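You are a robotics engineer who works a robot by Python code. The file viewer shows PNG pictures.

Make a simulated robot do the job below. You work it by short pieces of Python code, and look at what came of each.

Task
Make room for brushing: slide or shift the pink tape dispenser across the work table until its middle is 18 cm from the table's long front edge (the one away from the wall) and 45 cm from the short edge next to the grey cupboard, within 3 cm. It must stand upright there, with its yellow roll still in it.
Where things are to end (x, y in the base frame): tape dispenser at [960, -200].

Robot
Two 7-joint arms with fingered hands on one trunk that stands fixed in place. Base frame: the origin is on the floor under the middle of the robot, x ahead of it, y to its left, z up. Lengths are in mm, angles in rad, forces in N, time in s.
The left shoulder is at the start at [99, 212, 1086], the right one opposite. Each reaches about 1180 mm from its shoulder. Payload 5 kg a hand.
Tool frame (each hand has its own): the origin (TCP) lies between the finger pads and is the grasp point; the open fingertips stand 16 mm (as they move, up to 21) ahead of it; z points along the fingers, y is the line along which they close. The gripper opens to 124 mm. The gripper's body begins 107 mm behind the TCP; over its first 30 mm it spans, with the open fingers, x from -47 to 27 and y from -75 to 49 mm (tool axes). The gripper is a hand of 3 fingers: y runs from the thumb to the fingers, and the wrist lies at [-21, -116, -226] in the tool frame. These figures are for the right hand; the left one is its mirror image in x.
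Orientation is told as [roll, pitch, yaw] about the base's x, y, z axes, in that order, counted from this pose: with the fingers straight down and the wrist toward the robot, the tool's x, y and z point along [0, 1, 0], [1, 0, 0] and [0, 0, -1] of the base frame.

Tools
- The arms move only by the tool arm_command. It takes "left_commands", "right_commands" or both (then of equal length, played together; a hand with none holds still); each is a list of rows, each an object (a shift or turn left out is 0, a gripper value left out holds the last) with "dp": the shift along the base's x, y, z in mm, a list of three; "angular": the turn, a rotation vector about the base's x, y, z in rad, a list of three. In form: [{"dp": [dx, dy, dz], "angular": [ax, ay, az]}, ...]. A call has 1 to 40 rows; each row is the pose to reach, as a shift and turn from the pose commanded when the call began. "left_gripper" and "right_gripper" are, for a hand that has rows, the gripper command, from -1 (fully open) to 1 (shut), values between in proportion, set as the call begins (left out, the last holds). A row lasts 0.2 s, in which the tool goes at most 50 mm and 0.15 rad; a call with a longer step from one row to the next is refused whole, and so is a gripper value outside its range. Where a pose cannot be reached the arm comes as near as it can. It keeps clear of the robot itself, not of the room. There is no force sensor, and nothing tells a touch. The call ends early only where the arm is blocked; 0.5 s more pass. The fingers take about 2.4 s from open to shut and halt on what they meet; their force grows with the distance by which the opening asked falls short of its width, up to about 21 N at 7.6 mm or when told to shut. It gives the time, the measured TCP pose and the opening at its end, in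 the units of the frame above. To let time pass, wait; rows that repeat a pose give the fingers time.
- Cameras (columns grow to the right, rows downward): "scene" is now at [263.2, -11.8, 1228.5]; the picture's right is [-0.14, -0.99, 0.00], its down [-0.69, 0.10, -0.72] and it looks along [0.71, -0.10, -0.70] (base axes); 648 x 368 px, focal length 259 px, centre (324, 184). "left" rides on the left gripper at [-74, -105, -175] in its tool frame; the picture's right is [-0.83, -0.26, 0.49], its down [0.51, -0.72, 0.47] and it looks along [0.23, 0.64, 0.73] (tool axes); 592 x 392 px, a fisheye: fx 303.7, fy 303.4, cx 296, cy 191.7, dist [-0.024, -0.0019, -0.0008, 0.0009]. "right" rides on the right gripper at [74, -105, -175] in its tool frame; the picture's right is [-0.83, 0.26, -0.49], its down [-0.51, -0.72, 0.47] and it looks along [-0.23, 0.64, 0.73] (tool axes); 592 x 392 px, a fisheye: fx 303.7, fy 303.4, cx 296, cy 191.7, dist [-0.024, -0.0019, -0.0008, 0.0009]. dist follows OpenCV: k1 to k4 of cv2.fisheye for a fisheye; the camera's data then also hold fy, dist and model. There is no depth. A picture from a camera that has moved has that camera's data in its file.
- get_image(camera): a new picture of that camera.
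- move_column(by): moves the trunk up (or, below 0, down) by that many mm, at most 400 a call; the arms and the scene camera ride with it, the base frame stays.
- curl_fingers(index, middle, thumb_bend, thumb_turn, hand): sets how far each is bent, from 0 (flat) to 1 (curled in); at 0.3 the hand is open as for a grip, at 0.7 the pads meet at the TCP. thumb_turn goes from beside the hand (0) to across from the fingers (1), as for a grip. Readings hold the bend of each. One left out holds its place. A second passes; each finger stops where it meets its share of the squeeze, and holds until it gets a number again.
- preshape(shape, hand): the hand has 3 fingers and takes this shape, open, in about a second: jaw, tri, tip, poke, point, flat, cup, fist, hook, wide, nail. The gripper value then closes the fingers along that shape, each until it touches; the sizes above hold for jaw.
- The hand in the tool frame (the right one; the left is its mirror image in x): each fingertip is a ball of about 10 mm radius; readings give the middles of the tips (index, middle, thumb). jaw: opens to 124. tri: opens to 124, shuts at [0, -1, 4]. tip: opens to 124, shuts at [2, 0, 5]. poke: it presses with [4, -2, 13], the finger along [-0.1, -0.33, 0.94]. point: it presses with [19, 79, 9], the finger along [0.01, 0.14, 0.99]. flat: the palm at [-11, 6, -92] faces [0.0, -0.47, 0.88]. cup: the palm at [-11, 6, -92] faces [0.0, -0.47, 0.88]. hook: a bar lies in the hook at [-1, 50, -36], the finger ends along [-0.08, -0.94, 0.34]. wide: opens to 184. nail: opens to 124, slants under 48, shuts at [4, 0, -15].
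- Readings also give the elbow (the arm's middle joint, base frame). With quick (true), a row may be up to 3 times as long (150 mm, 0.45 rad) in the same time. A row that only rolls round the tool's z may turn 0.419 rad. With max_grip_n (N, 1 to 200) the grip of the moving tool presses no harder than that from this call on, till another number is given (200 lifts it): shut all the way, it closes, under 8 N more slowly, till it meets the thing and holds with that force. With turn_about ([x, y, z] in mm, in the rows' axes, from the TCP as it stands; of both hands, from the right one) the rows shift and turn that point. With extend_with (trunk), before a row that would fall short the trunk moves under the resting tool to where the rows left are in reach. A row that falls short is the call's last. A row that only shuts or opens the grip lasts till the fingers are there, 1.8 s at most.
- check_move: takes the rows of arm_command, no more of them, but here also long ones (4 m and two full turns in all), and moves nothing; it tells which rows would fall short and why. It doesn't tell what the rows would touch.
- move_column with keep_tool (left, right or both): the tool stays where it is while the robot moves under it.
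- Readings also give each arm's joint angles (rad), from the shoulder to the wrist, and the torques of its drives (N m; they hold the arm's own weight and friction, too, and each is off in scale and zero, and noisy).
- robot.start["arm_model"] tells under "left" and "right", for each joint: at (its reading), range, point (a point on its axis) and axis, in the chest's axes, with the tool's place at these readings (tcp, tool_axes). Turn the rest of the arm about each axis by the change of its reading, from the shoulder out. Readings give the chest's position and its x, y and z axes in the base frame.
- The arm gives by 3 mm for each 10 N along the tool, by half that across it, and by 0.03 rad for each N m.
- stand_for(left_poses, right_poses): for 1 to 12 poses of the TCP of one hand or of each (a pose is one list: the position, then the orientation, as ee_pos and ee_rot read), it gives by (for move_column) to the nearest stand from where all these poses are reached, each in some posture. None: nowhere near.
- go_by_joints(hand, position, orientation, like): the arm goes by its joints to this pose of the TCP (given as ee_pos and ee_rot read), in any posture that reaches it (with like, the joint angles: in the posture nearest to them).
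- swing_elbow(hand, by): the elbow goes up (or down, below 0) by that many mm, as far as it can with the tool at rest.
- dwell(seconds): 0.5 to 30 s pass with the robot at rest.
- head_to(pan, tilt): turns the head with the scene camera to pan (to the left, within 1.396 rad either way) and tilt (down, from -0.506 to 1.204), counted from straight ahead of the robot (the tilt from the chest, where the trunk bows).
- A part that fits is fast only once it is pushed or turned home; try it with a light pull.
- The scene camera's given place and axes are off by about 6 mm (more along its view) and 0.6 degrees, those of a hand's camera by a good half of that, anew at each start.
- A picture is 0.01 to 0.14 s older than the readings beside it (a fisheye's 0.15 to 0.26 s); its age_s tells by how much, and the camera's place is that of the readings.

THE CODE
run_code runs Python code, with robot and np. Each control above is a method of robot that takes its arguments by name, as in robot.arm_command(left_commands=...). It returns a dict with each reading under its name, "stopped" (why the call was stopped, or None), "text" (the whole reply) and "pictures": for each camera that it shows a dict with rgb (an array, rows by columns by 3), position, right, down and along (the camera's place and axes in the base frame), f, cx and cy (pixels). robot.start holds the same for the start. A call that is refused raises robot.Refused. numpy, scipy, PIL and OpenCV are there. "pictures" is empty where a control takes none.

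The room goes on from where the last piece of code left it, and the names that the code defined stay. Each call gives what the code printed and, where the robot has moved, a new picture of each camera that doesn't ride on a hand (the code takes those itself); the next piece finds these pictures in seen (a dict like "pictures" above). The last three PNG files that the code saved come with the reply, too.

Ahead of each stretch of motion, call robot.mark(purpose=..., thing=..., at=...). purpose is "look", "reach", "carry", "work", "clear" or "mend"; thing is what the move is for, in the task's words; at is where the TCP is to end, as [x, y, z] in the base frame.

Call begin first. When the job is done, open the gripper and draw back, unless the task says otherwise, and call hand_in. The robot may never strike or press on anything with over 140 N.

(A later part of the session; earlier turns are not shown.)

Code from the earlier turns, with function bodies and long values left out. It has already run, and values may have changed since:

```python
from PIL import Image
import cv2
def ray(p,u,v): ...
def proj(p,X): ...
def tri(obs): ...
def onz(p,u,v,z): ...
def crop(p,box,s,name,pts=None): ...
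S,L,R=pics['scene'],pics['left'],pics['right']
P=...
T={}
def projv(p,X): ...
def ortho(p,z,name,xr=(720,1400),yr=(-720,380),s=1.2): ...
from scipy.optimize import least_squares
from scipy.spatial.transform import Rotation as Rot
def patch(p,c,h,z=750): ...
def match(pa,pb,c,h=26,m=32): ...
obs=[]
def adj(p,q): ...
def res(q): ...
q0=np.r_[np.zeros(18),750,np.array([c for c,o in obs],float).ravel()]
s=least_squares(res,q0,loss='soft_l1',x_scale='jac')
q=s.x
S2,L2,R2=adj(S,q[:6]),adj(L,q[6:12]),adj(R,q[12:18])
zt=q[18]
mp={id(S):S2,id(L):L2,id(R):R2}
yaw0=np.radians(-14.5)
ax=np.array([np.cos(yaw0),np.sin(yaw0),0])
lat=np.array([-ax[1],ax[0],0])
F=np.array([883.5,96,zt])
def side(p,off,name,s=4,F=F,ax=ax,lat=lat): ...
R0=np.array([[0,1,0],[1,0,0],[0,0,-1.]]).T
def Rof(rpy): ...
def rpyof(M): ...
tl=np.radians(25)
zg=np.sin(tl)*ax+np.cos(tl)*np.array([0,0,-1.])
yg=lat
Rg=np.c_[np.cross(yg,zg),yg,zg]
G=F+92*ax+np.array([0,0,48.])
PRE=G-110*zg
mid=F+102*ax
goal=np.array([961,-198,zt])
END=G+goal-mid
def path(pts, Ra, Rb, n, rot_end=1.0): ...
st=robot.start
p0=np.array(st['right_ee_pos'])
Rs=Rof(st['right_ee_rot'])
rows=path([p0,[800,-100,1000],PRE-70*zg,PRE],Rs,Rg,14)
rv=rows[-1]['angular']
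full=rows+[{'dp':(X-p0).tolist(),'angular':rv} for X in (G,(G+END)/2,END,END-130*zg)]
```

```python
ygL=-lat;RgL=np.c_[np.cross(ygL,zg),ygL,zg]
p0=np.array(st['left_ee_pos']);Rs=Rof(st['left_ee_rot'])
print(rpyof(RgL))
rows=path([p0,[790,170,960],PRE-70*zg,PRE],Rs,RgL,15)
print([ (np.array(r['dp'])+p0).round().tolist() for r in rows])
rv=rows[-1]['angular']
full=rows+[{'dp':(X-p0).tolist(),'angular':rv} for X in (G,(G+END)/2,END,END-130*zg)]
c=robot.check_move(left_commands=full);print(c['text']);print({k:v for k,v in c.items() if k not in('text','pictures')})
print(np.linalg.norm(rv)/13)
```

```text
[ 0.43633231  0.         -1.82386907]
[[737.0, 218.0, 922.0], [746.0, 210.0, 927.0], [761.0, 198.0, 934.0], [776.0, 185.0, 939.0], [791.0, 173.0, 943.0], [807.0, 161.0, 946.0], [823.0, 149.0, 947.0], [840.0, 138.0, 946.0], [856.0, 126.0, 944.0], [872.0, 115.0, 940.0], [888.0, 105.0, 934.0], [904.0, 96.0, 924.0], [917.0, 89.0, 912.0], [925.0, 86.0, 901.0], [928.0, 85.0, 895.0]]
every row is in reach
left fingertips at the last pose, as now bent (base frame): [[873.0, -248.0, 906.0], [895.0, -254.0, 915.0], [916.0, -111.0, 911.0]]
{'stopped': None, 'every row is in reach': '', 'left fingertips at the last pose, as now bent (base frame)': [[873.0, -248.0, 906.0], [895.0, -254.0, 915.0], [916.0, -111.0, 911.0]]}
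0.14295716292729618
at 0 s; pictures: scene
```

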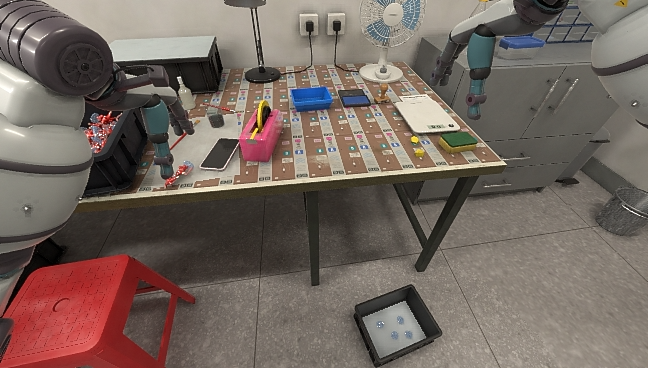

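```python
robot.mark(purpose='reach',thing='pink tape dispenser',at=G.round().tolist())
r=robot.arm_command(left_commands=rows,left_gripper=-1)
print(r['text'])
def adjhand(p,p_old,p_new):
    # carry the mount correction found at the start over to a new picture
    A=np.c_[p_old['right'],p_old['down'],p_old['along']];B=np.c_[p['right'],p['down'],p['along']];M=B@A.T
    p=dict(p);p['position']=p['position']+M@(p_new['position']-p_old['position'])
    for k in('right','down','along'):p[k]=M@p_new[k]
    return p
def box(F,ax):
    lat=np.array([-ax[1],ax[0],0])
    return [F+a*ax+b*lat+np.array([0,0,h]) for a,h in((0,6),(0,84),(160,84),(204,6),(204,50)) for b in(-36.5,36.5)]
robot.get_image(camera='left')
L1=adjhand(robot.get_image(camera='left')['pictures']['left'],L,L2)
crop(L1,(0,0,592,392),2,'a.png',box(F,ax))
R1=adjhand(robot.get_image(camera='right')['pictures']['right'],R,R2)
crop(R1,(0,0,240,160),5,'b.png',box(F,ax))
```

```text
t: 3.4
left_ee_pos: [927.0, 85.3, 894.7]
left_ee_rot: [0.435, -0.006, -1.82]
left_opening: 123.9
left_shape: jaw
left_bend: [0.3, 0.3, 0.3, 0.97]
left_fingertips: [[-8.6, 71.3, 4.3], [15.9, 71.2, 5.1], [0.3, -72.6, 2.2]]
left_joint angles: [1.745, 0.389, -0.616, 1.269, 1.391, -1.517, -1.365]
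left_joint torques: [48.53, 4.81, 9.51, 12.6, 1.86, 1.22, -0.17]
left_elbow: [515.8, 373.2, 912.9]
right_ee_pos: [717.3, -340.4, 1010.5]
right_ee_rot: [0.001, -0.001, 0.0]
right_opening: 123.8
right_shape: jaw
right_bend: [0.3, 0.3, 0.3, 0.97]
right_fingertips: [[8.9, 70.8, 4.5], [-15.7, 71.9, 5.3], [0.2, -71.5, 1.0]]
right_joint angles: [1.716, 1.068, -0.611, 2.039, -2.026, 1.672, -2.44]
right_joint torques: [33.36, 10.66, 15.31, 1.61, -0.55, -1.17, 0.4]
right_elbow: [330.3, -622.1, 999.9]
left joints allow a turn about the tool's z of: [1.92, -3.665]
trunk travel left (down, up): [-275.0, 288.0]
chest position: [82.3, 1.2, 1098.2]
chest axes: [[0.8073, 0.0, -0.5902], [0.0, 1.0, 0.0], [0.5902, 0.0, 0.8073]]
head pan, tilt: [-0.136, 0.77]
at 3 s; pictures: scene, a.png, b.png
```

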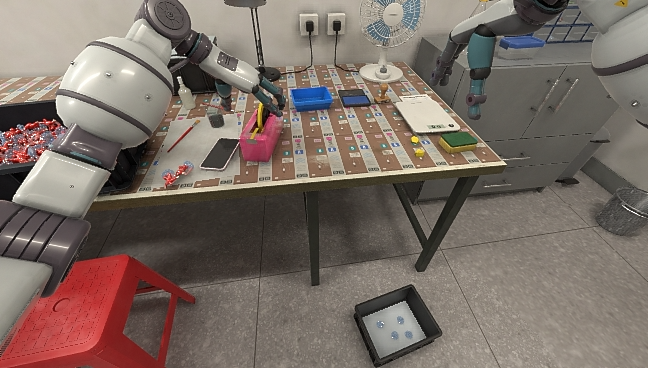

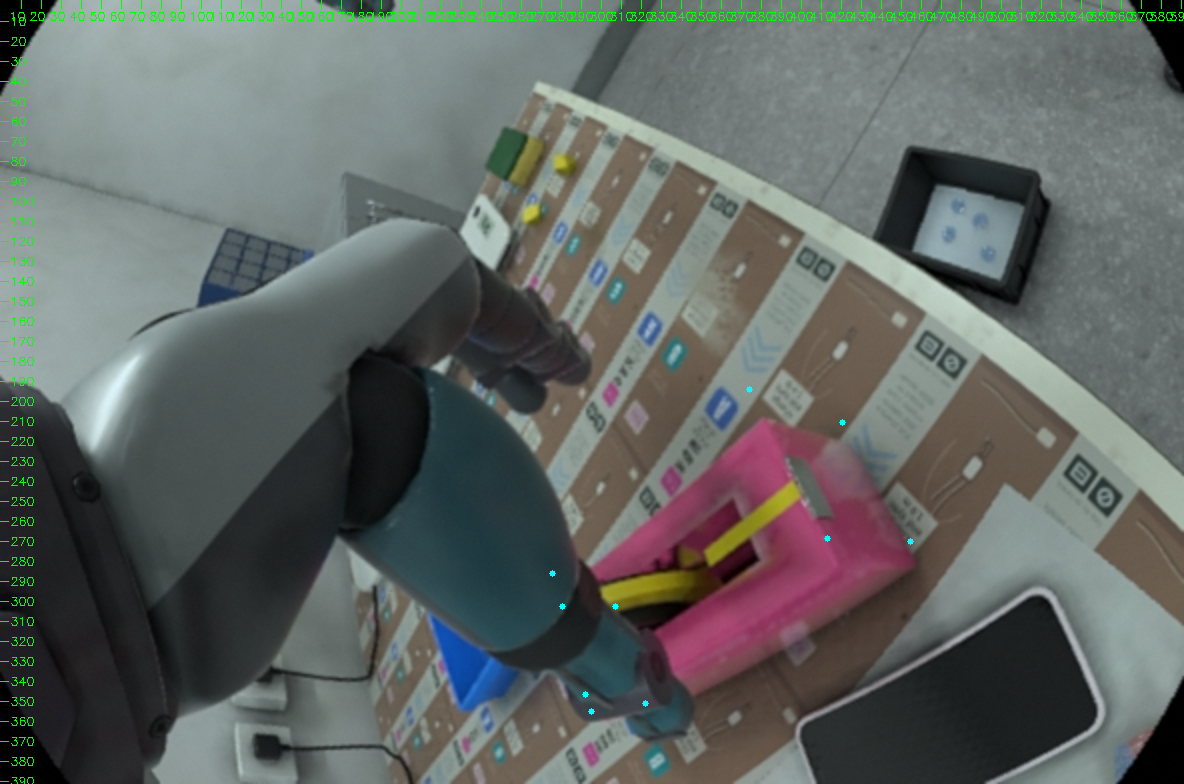

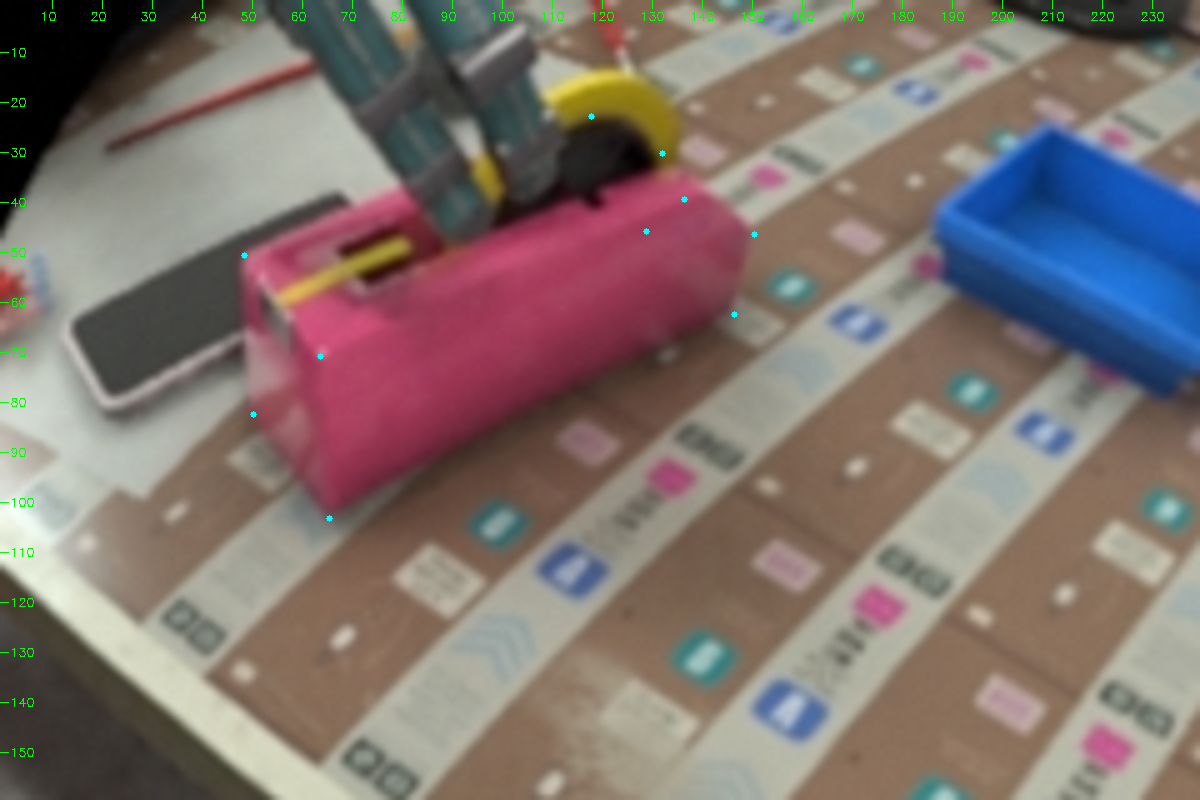

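```python
import time;time.sleep(.5)
r=robot.get_image(camera='left');Lr=r['pictures']['left'];print({k:v for k,v in Lr.items() if k!='rgb'},r.get('t'))
L1b=adjhand(Lr,L,L2)
print(np.abs(Lr['rgb'].astype(int)-L1['rgb']).mean())
crop(L1b,(250,140,520,392),4,'a.png',box(F,ax)+[T['B'],T['A'],T['mouse'],T['phone2']])
ortho(L1b,zt,'b.png',xr=(740,1150),yr=(-450,300),s=1.6)
ortho(L2,zt,'c.png',xr=(740,1150),yr=(-450,300),s=1.6)
```

```text
{'position': array([ 818.4,  219.6, 1021.3]), 'right': array([-0.4657,  0.3849, -0.7968]), 'down': array([ 0.8162,  0.5349, -0.2186]), 'along': array([ 0.3421, -0.7521, -0.5632]), 'f': 303.7, 'cx': 296.0, 'cy': 191.7, 'fy': 303.4, 'dist': array([-0.024 , -0.0019, -0.0008,  0.0009]), 'model': 'fisheye', 'age_s': 0.238} None
6.128734601948888
at 3 s; pictures: a.png, b.png, c.png
```

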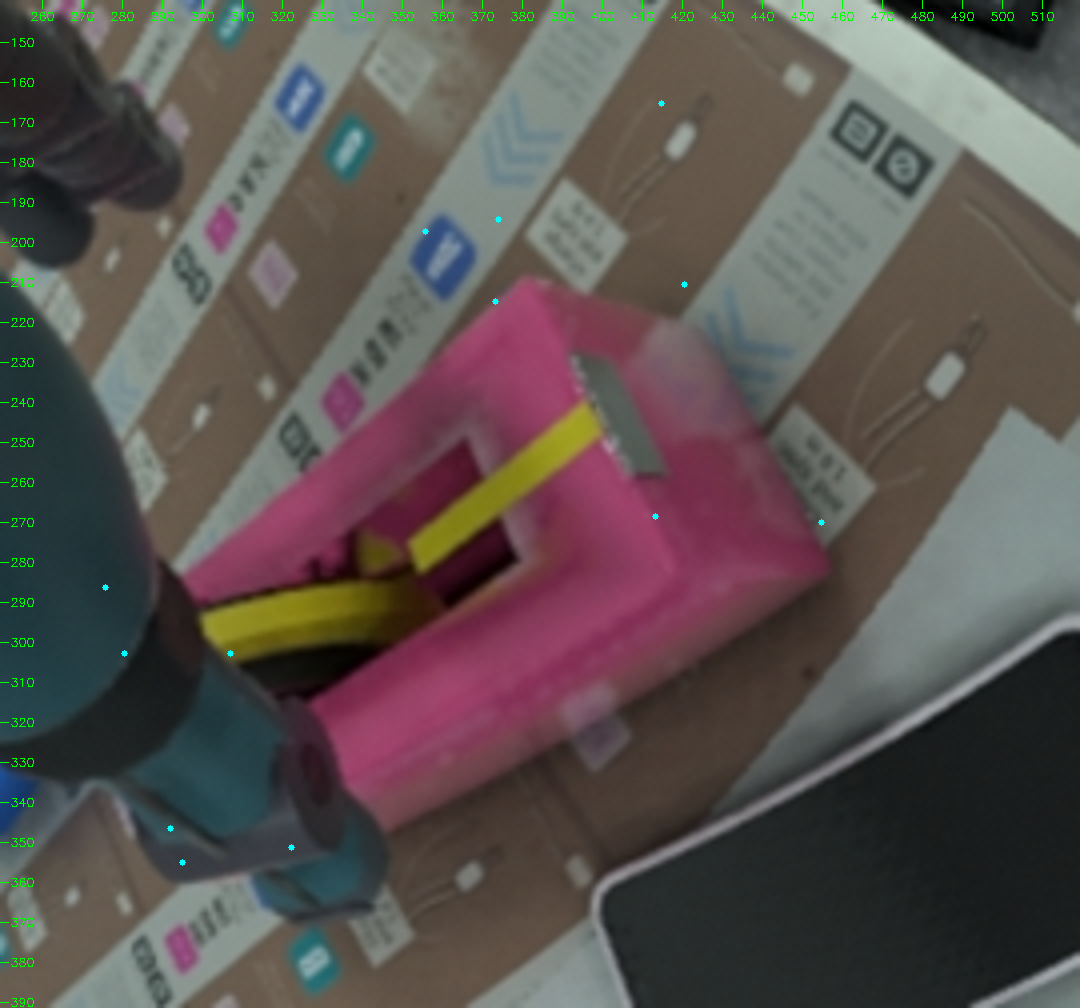

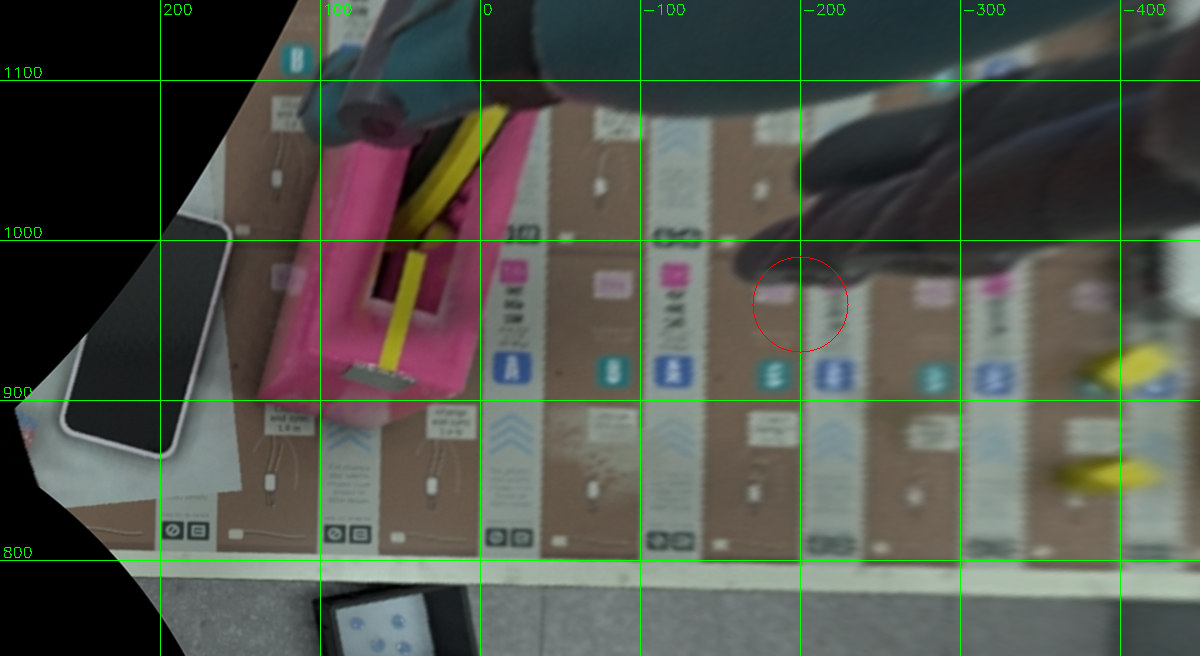

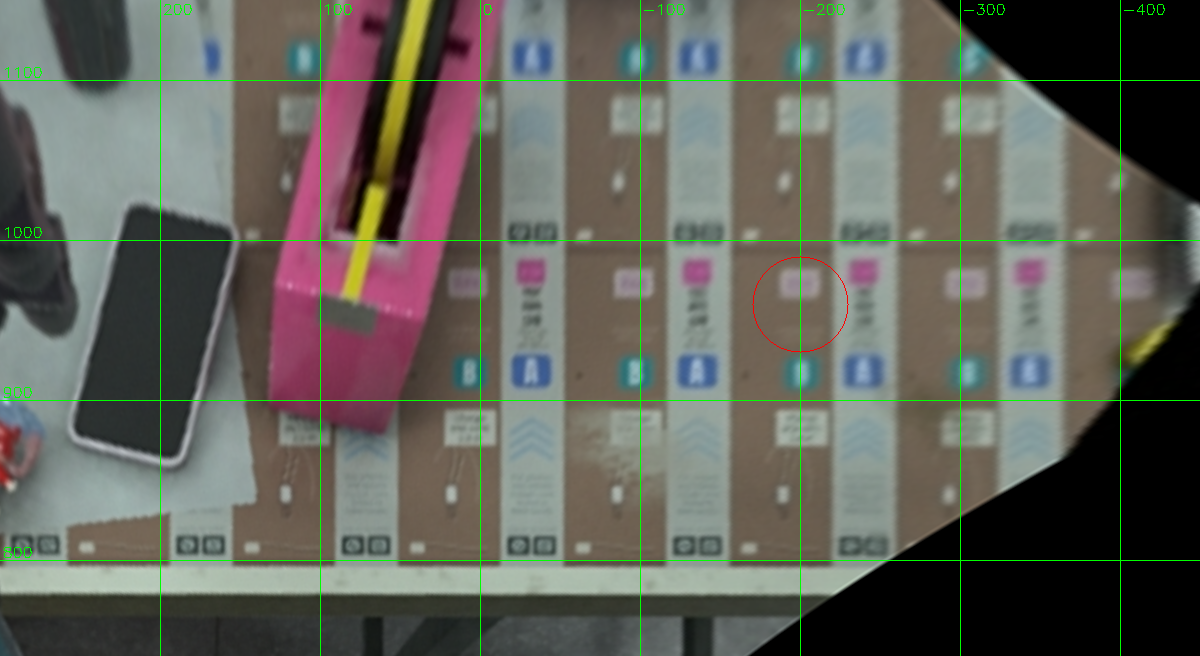

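```python
rd=robot.check_move(left_commands=[{'dp':[0,0,0]}]);print(rd['text'])
pL=np.array([927.0,85.3,894.7]);RL=Rof([0.435,-0.006,-1.82])
tips=[pL+RL@np.array(t) for t in [[-8.6,71.3,4.3],[15.9,71.2,5.1],[0.3,-72.6,2.2]]]
print(np.round(tips,1))
S1=adjhand(robot.get_image(camera='scene')['pictures']['scene'],S,S2)
R1=adjhand(robot.get_image(camera='right')['pictures']['right'],R,R2)
crop(S1,(195,50,305,170),8,'a.png',tips+box(F,ax))
crop(R1,(30,0,160,110),8,'b.png',tips)
crop(L1b,(230,130,380,392),4,'c.png',tips)
# pose of the left camera from the pattern
ob2=[]
for c in [(815,70),(815,-30),(815,-130),(815,-230),(900,-40),(910,-130),(910,-230),(980,-100),(860,10)]:
    m=match(L2,L1b,c,h=22,m=28)
    if m and m[0]>.7: ob2.append((np.array([*c,zt]),proj(L1b,m[1]*[1,1,0]+[0,0,750]),c,m))
print([(c,(m[1][:2]-c).tolist(),round(m[0],2)) for _,_,c,m in ob2])
```

```text
every row is in reach
left fingertips at the last pose, as now bent (base frame): [[902.0, 18.0, 888.0], [925.0, 13.0, 897.0], [945.0, 155.0, 893.0]]
[[903.6  17.6 887.6]
 [925.5  12.2 897.2]
 [946.1 155.3 892.4]]
[((815, 70), [9.0, 12.0], 0.94), ((815, -30), [7.0, 15.0], 0.96), ((815, -130), [5.0, 18.0], 0.96), ((900, -40), [4.0, 13.0], 0.98), ((910, -130), [1.0, 16.0], 0.98), ((910, -230), [-1.0, 19.0], 0.98), ((980, -100), [0.0, 14.0], 0.98), ((860, 10), [6.0, 13.0], 0.97)]
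at 3 s; pictures: scene, a.png, b.png, c.png
```

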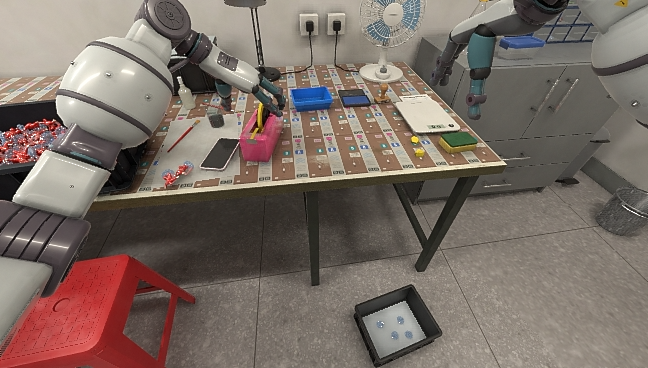

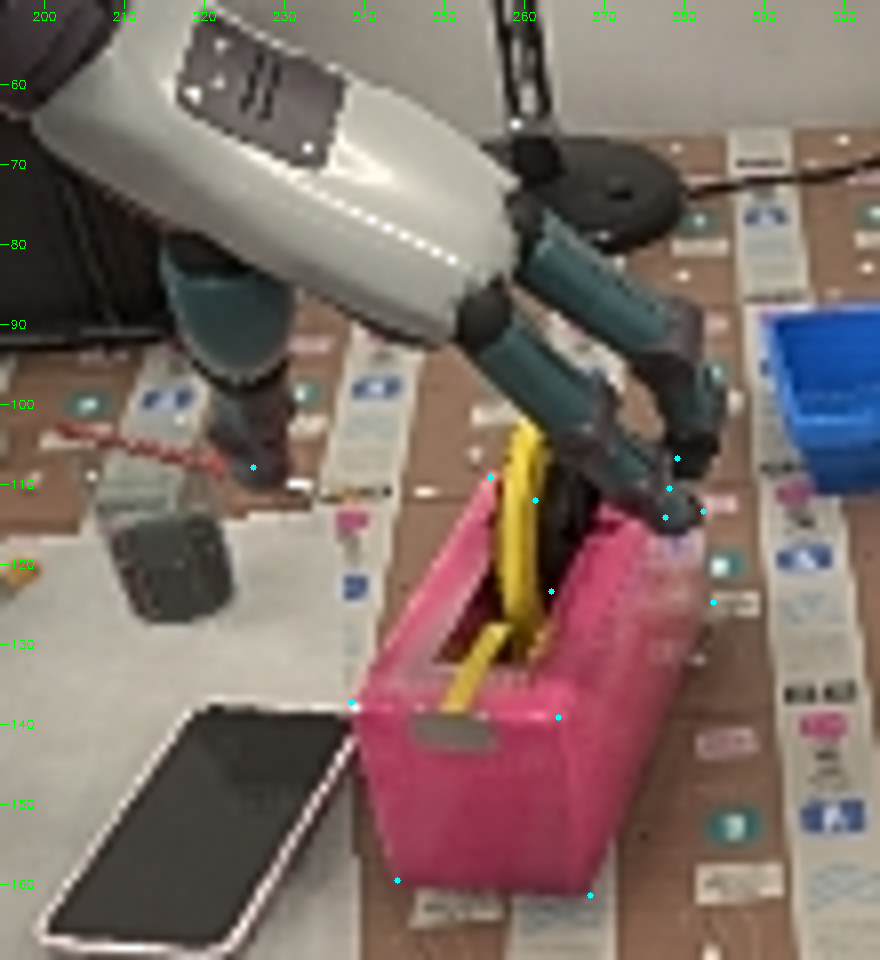

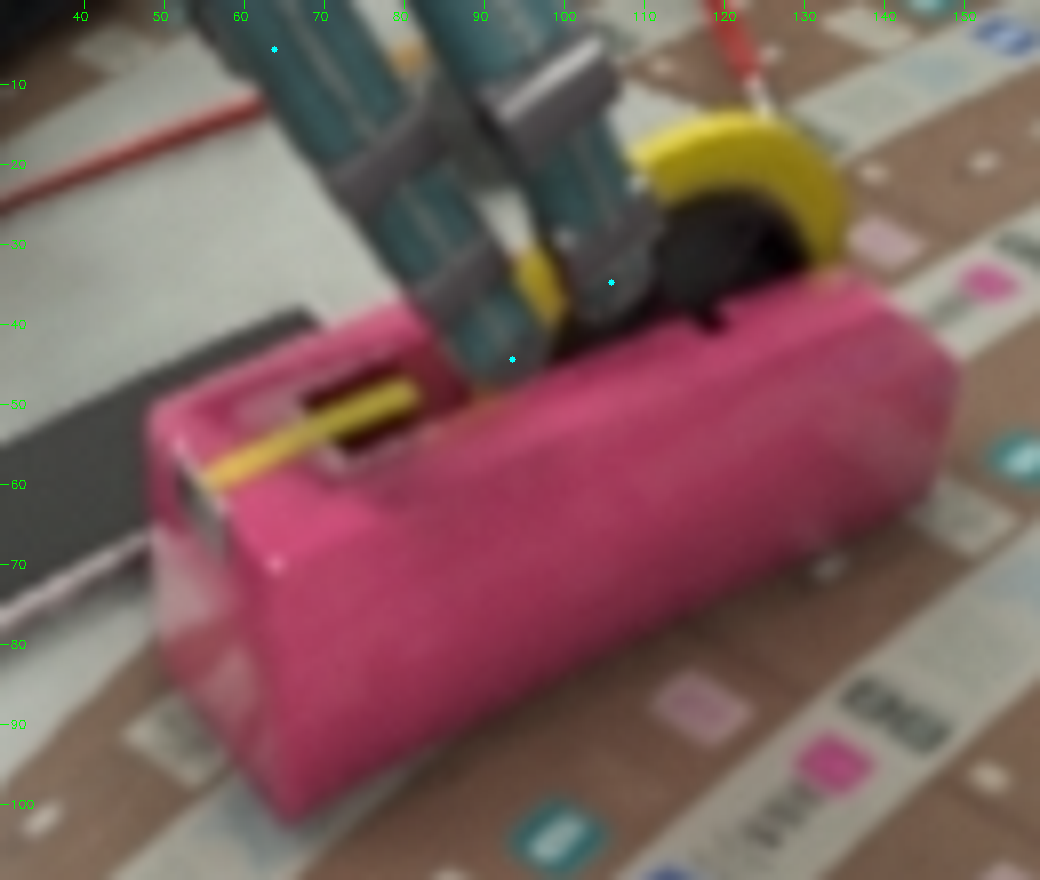

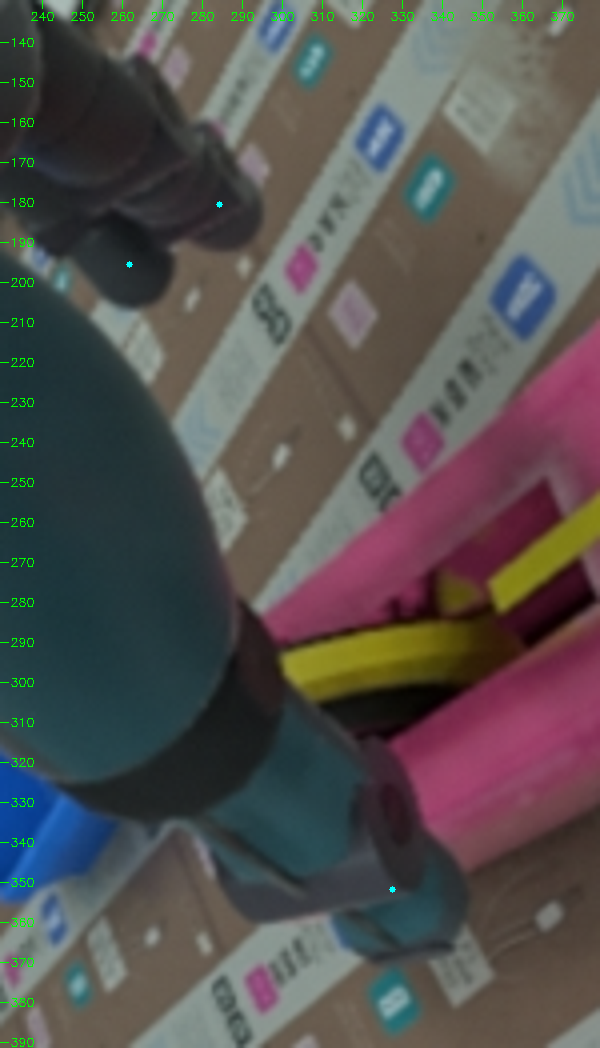

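```python
rows=path([PRE,G],RgL,RgL,7)
r=robot.arm_command(left_commands=rows,left_gripper=-0.72)
print({k:r[k] for k in ('stopped','t','left_ee_pos','left_ee_rot','left_opening','left_fingertips','left_joint torques','left_elbow')})
def look():
    global S1,R1,L1
    S1=adjhand(robot.get_image(camera='scene')['pictures']['scene'],S,S2)
    R1=adjhand(robot.get_image(camera='right')['pictures']['right'],R,R2)
    L1=adjhand(robot.get_image(camera='left')['pictures']['left'],L,L2)
look()
crop(S1,(195,60,305,180),8,'a.png',box(F,ax))
crop(R1,(20,0,170,120),7,'b.png',box(F,ax))
crop(L1,(200,60,592,392),3,'c.png',box(F,ax))
```

```text
{'stopped': None, 't': 5.3, 'left_ee_pos': [972.0, 74.5, 794.7], 'left_ee_rot': [0.435, -0.006, -1.818], 'left_opening': 106.1, 'left_fingertips': [[-7.7, 62.9, 5.0], [15.8, 62.6, 4.9], [-0.3, -63.6, 3.6]], 'left_joint torques': [48.23, 3.45, 8.32, 14.81, 2.01, 1.0, -0.16], 'left_elbow': [516.7, 336.4, 893.2]}
at 5 s; pictures: scene, a.png, b.png, c.png
```

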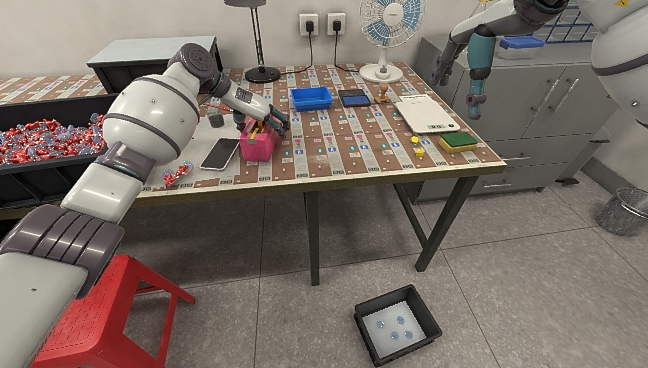

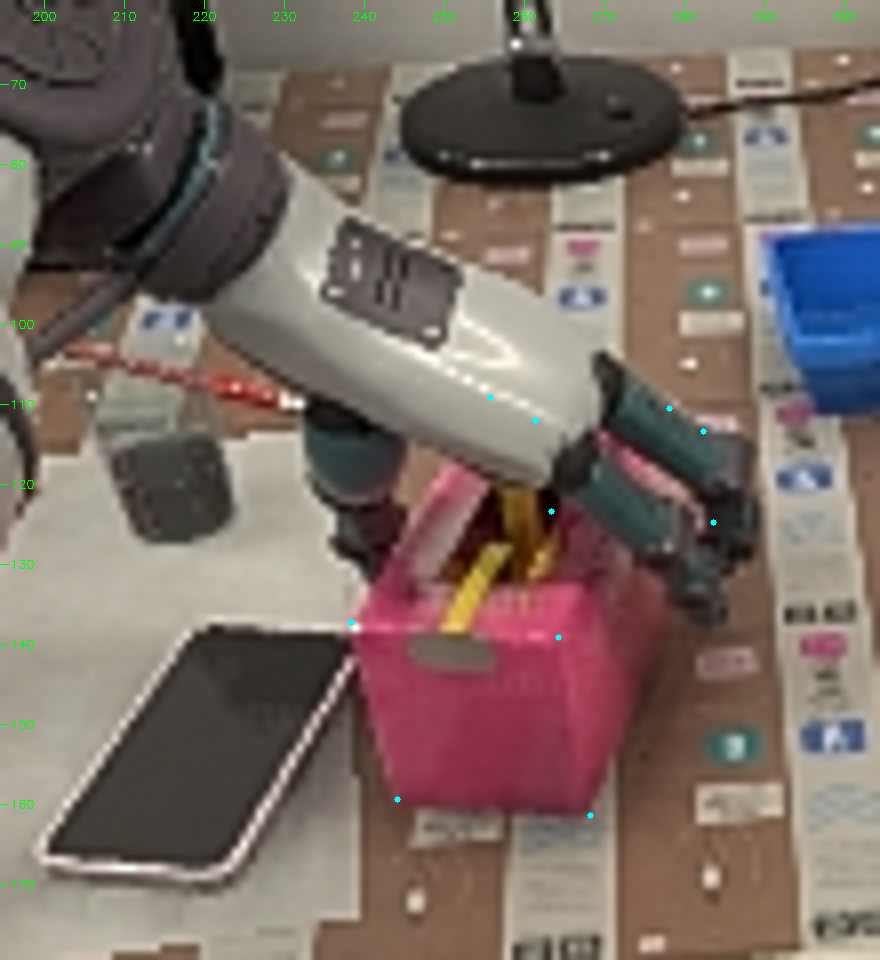

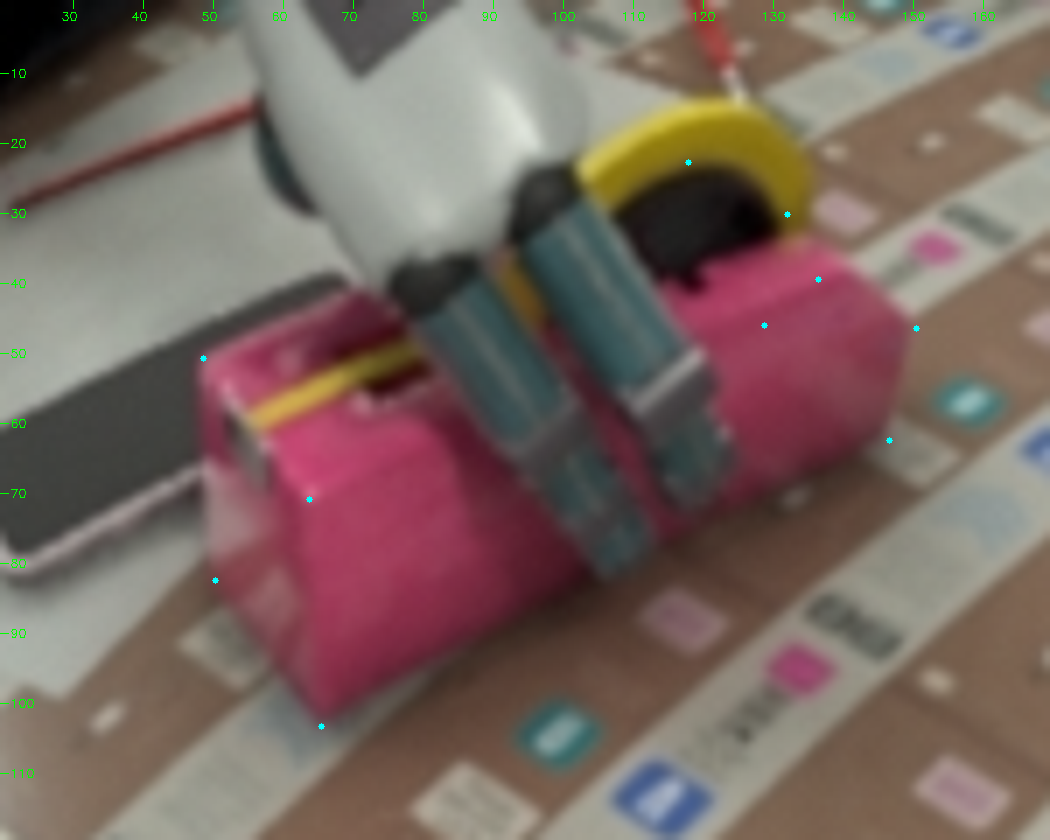

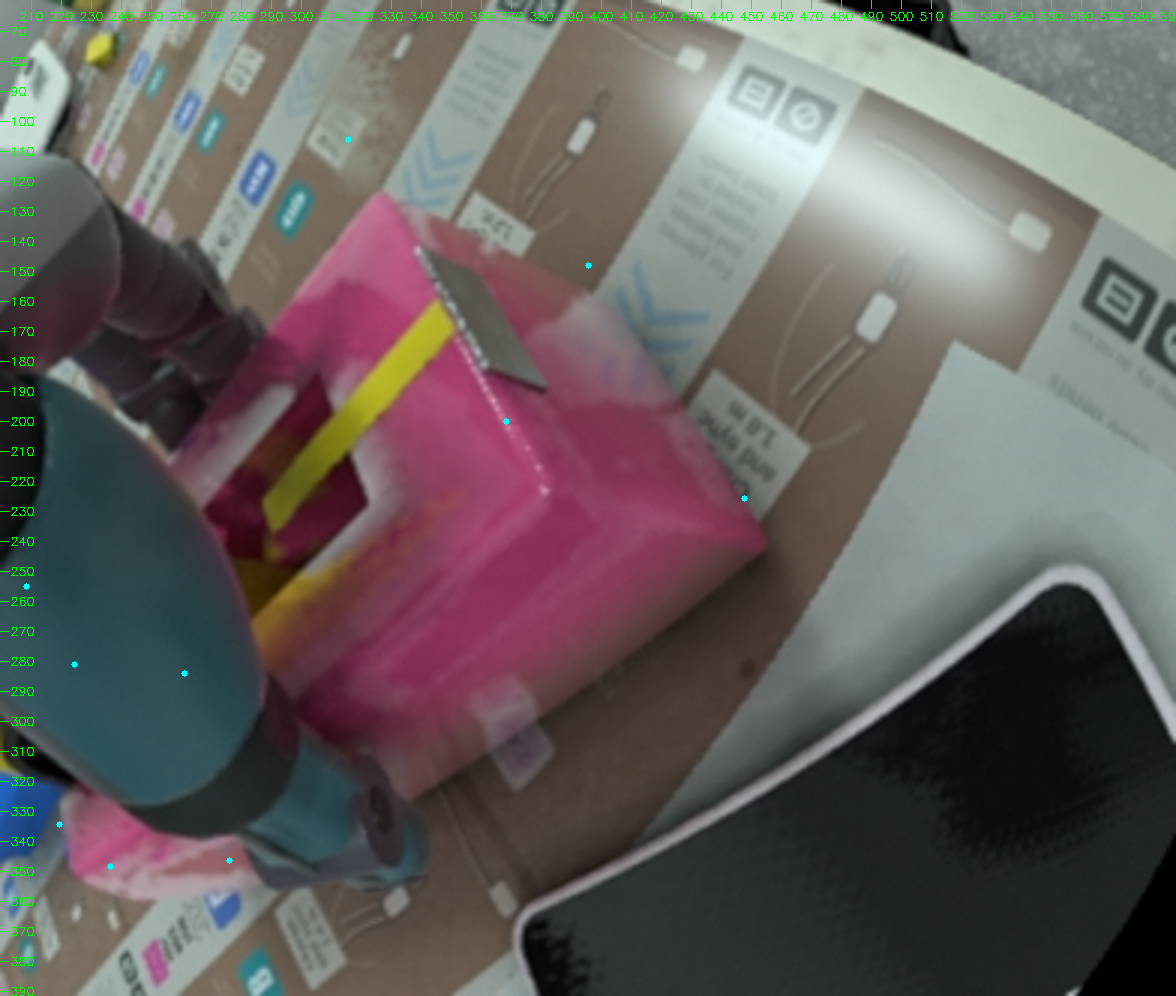

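```python
pL=np.array(r['left_ee_pos']);RL=Rof(r['left_ee_rot'])
tips=[pL+RL@np.array(t) for t in r['left_fingertips']]
def loc(X): d=X-F;return np.round([d@ax,d@lat,d[2]],1)
print([loc(t) for t in tips]);print([proj(S1,t).round(1) for t in tips],[proj(R1,t).round(1) for t in tips])
crop(S1,(225,105,300,150),14,'a.png',tips)
crop(R1,(80,45,140,95),14,'b.png',tips)
look()
for nm,(a,b,h),uv in [('tfr',(0,-36.5,84),(327,123)),('tfl',(0,36.5,84),(383,228)),('bfl',(0,36.5,6),(456,241))]:
    print(nm,loc(onz(L1,*uv,zt+h)))
print(L1['position'],r['left_joint angles'])
```

```text
[array([ 86.6, -61.6,  40. ]), array([107.8, -61.1,  50. ]), array([91.9, 64.9, 43.7])]
[array([282.2, 135.8]), array([283.2, 129.2]), array([242.6, 131. ])] [array([109.4,  77.3]), array([118.8,  68.8]), array([82.3, 42.9])]
tfr [ -0.8 -17.9  84. ]
tfl [-0.1 51.2 84. ]
bfl [ 0.4 47.8  6. ]
[861.59657984 210.3550913  924.71075537] [1.71, 0.311, -0.639, 1.051, 1.347, -1.412, -1.545]
at 5 s; pictures: a.png, b.png
```

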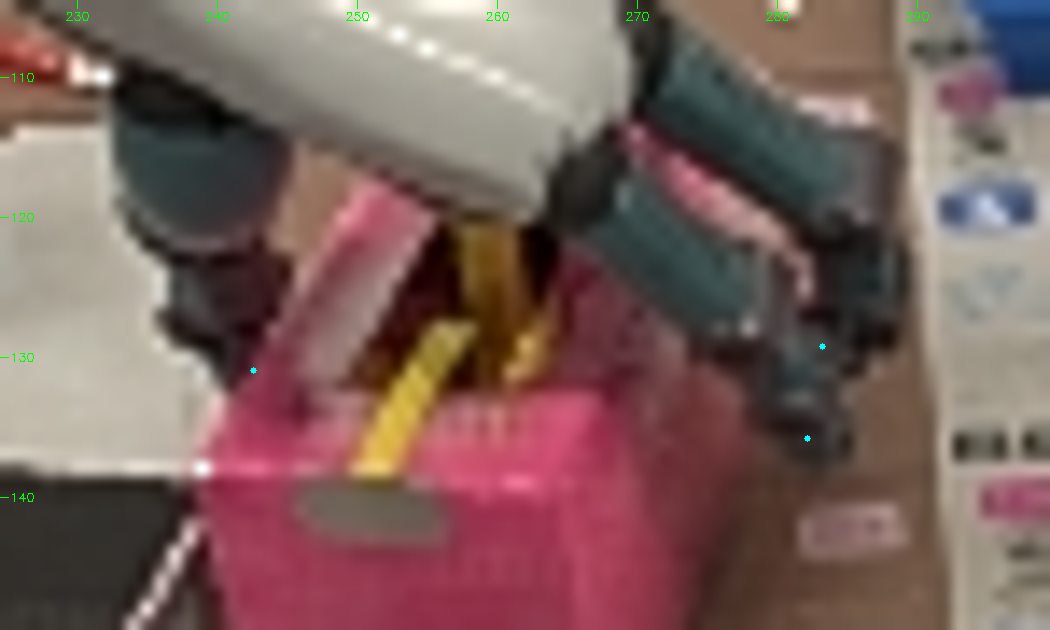

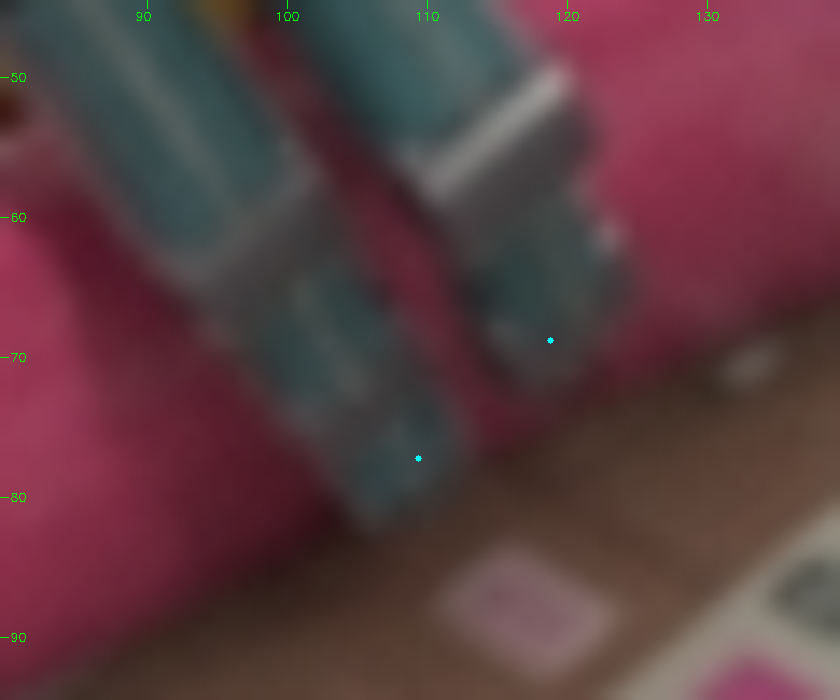

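```python
r=robot.arm_command(left_commands=[{'dp':[0,0,0]}],left_gripper=1)
print({k:r[k] for k in ('stopped','t','left_ee_pos','left_ee_rot','left_opening','left_fingertips','left_bend','left_joint torques')})
look()
crop(S1,(195,60,305,180),8,'a.png',box(F,ax))
crop(R1,(20,0,170,120),7,'b.png',box(F,ax))
crop(L1,(200,60,592,392),3,'c.png',box(F,ax))
```

```text
{'stopped': None, 't': 7.2, 'left_ee_pos': [971.7, 74.1, 795.0], 'left_ee_rot': [0.435, -0.006, -1.818], 'left_opening': 74.3, 'left_fingertips': [[-7.9, 40.5, 5.3], [14.6, 40.9, 5.4], [-0.2, -53.1, 3.8]], 'left_bend': [0.5, 0.5, 0.43, 0.99], 'left_joint torques': [49.14, 5.01, 9.0, 13.61, 1.72, 0.78, -0.14]}
at 7 s; pictures: scene, a.png, b.png, c.png
```

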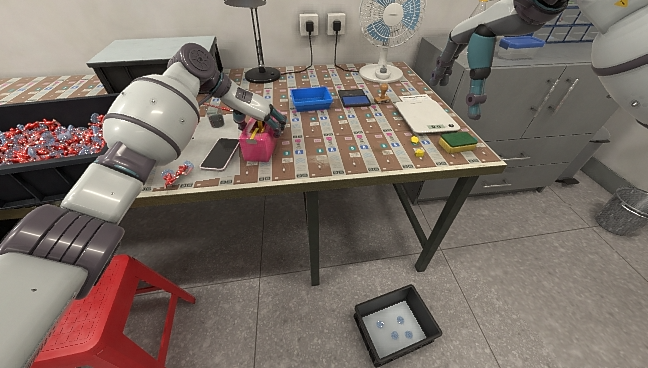

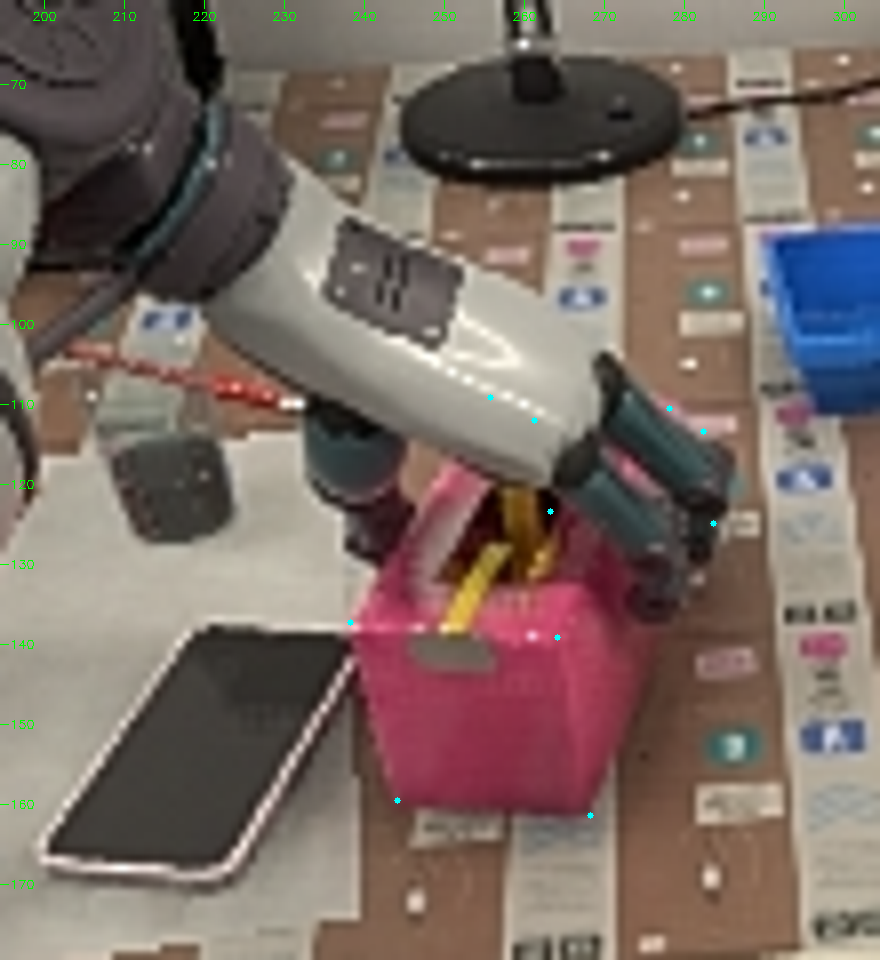

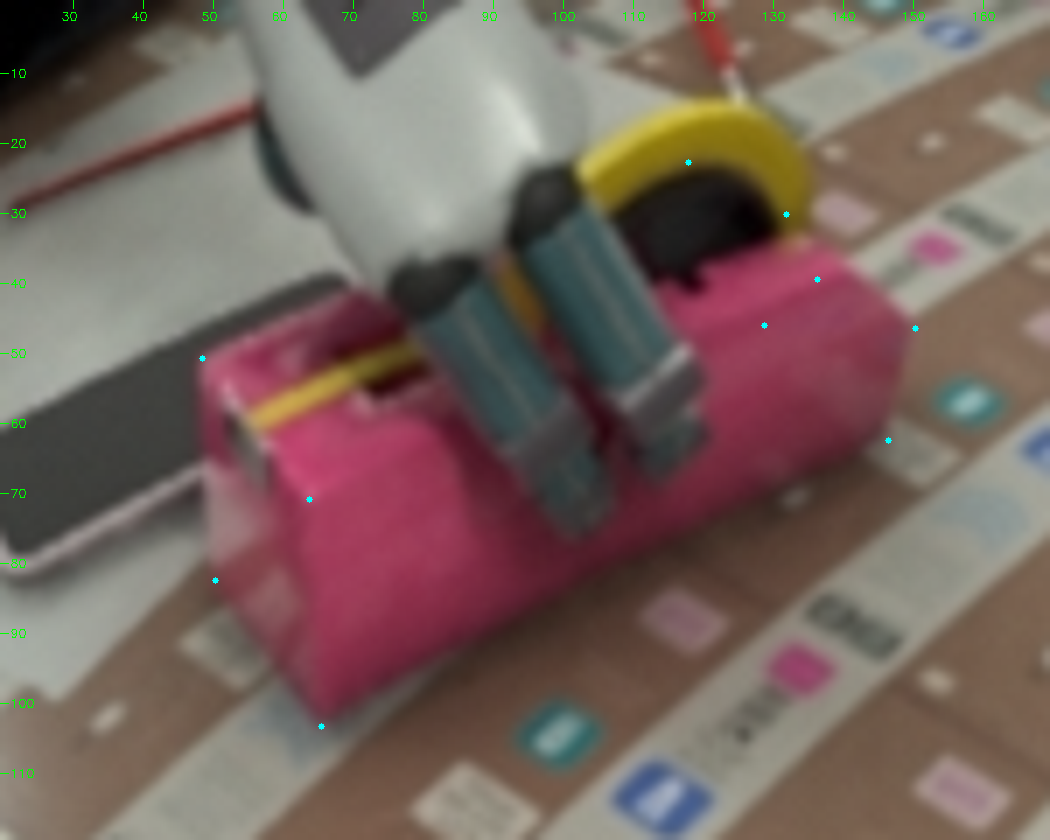

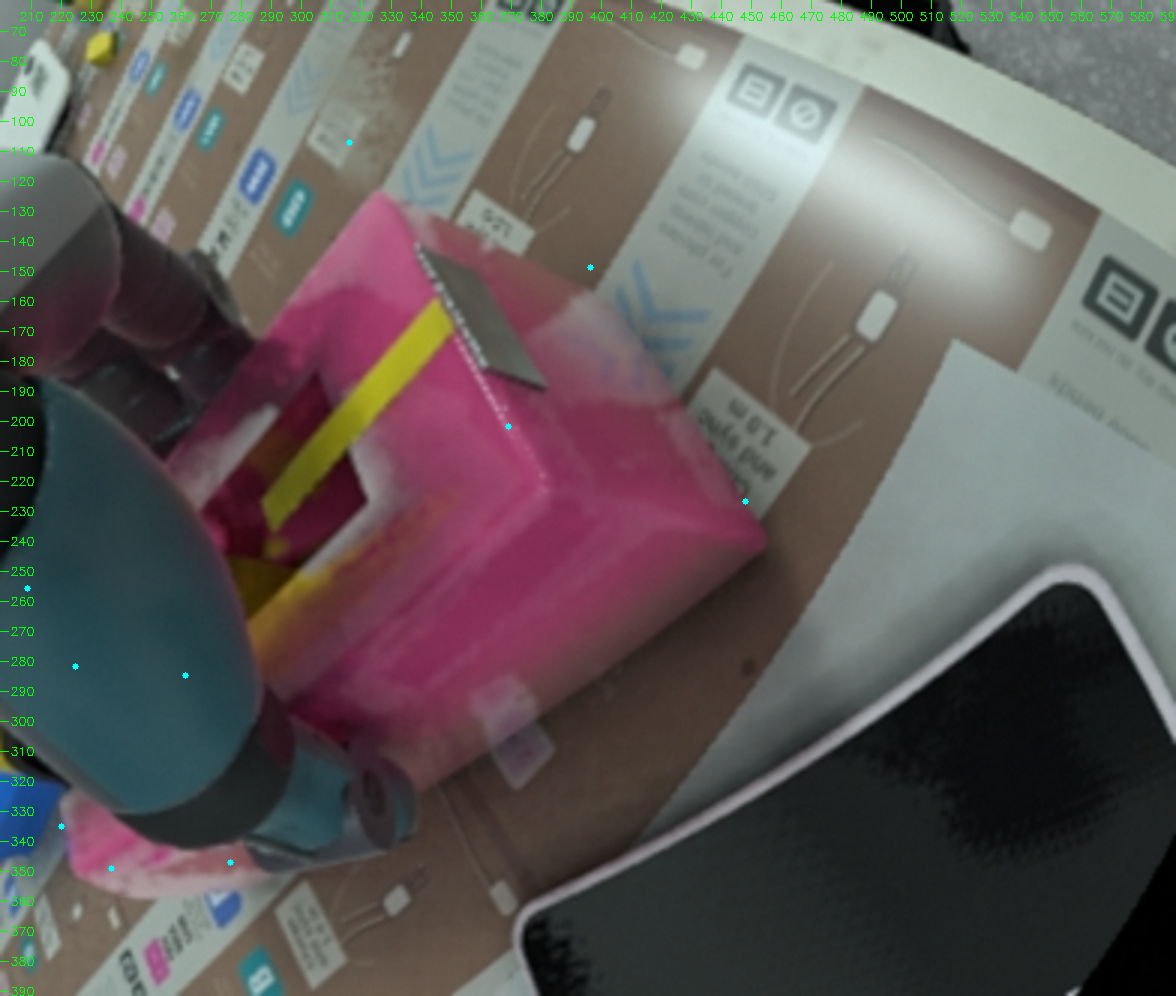

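```python
sh=np.array([-22,-273,0.]);END=G+sh
robot.mark(purpose='carry',thing='pink tape dispenser',at=END.round().tolist())
r=robot.arm_command(left_commands=path([G,END],RgL,RgL,16))
print({k:r[k] for k in ('stopped','t','left_ee_pos','left_ee_rot','left_opening','left_fingertips','left_bend','left_joint torques','chest position')})
look()
F2=F+sh
crop(S1,(290,70,410,190),8,'a.png',box(F2,ax))
crop(R1,(60,20,300,240),4,'b.png',box(F2,ax))
crop(L1,(200,60,592,392),3,'c.png',box(F2,ax))
```

```text
{'stopped': None, 't': 10.9, 'left_ee_pos': [950.8, -195.5, 795.3], 'left_ee_rot': [0.433, -0.006, -1.818], 'left_opening': 67.5, 'left_fingertips': [[-9.3, 35.4, 6.1], [16.6, 36.9, 5.6], [0.4, -53.4, 3.1]], 'left_bend': [0.53, 0.52, 0.45, 0.99], 'left_joint torques': [48.14, -13.44, 6.98, 17.84, 3.01, 1.8, -0.09], 'chest position': [83.1, 0.3, 1099.1]}
at 11 s; pictures: scene, a.png, b.png, c.png
```

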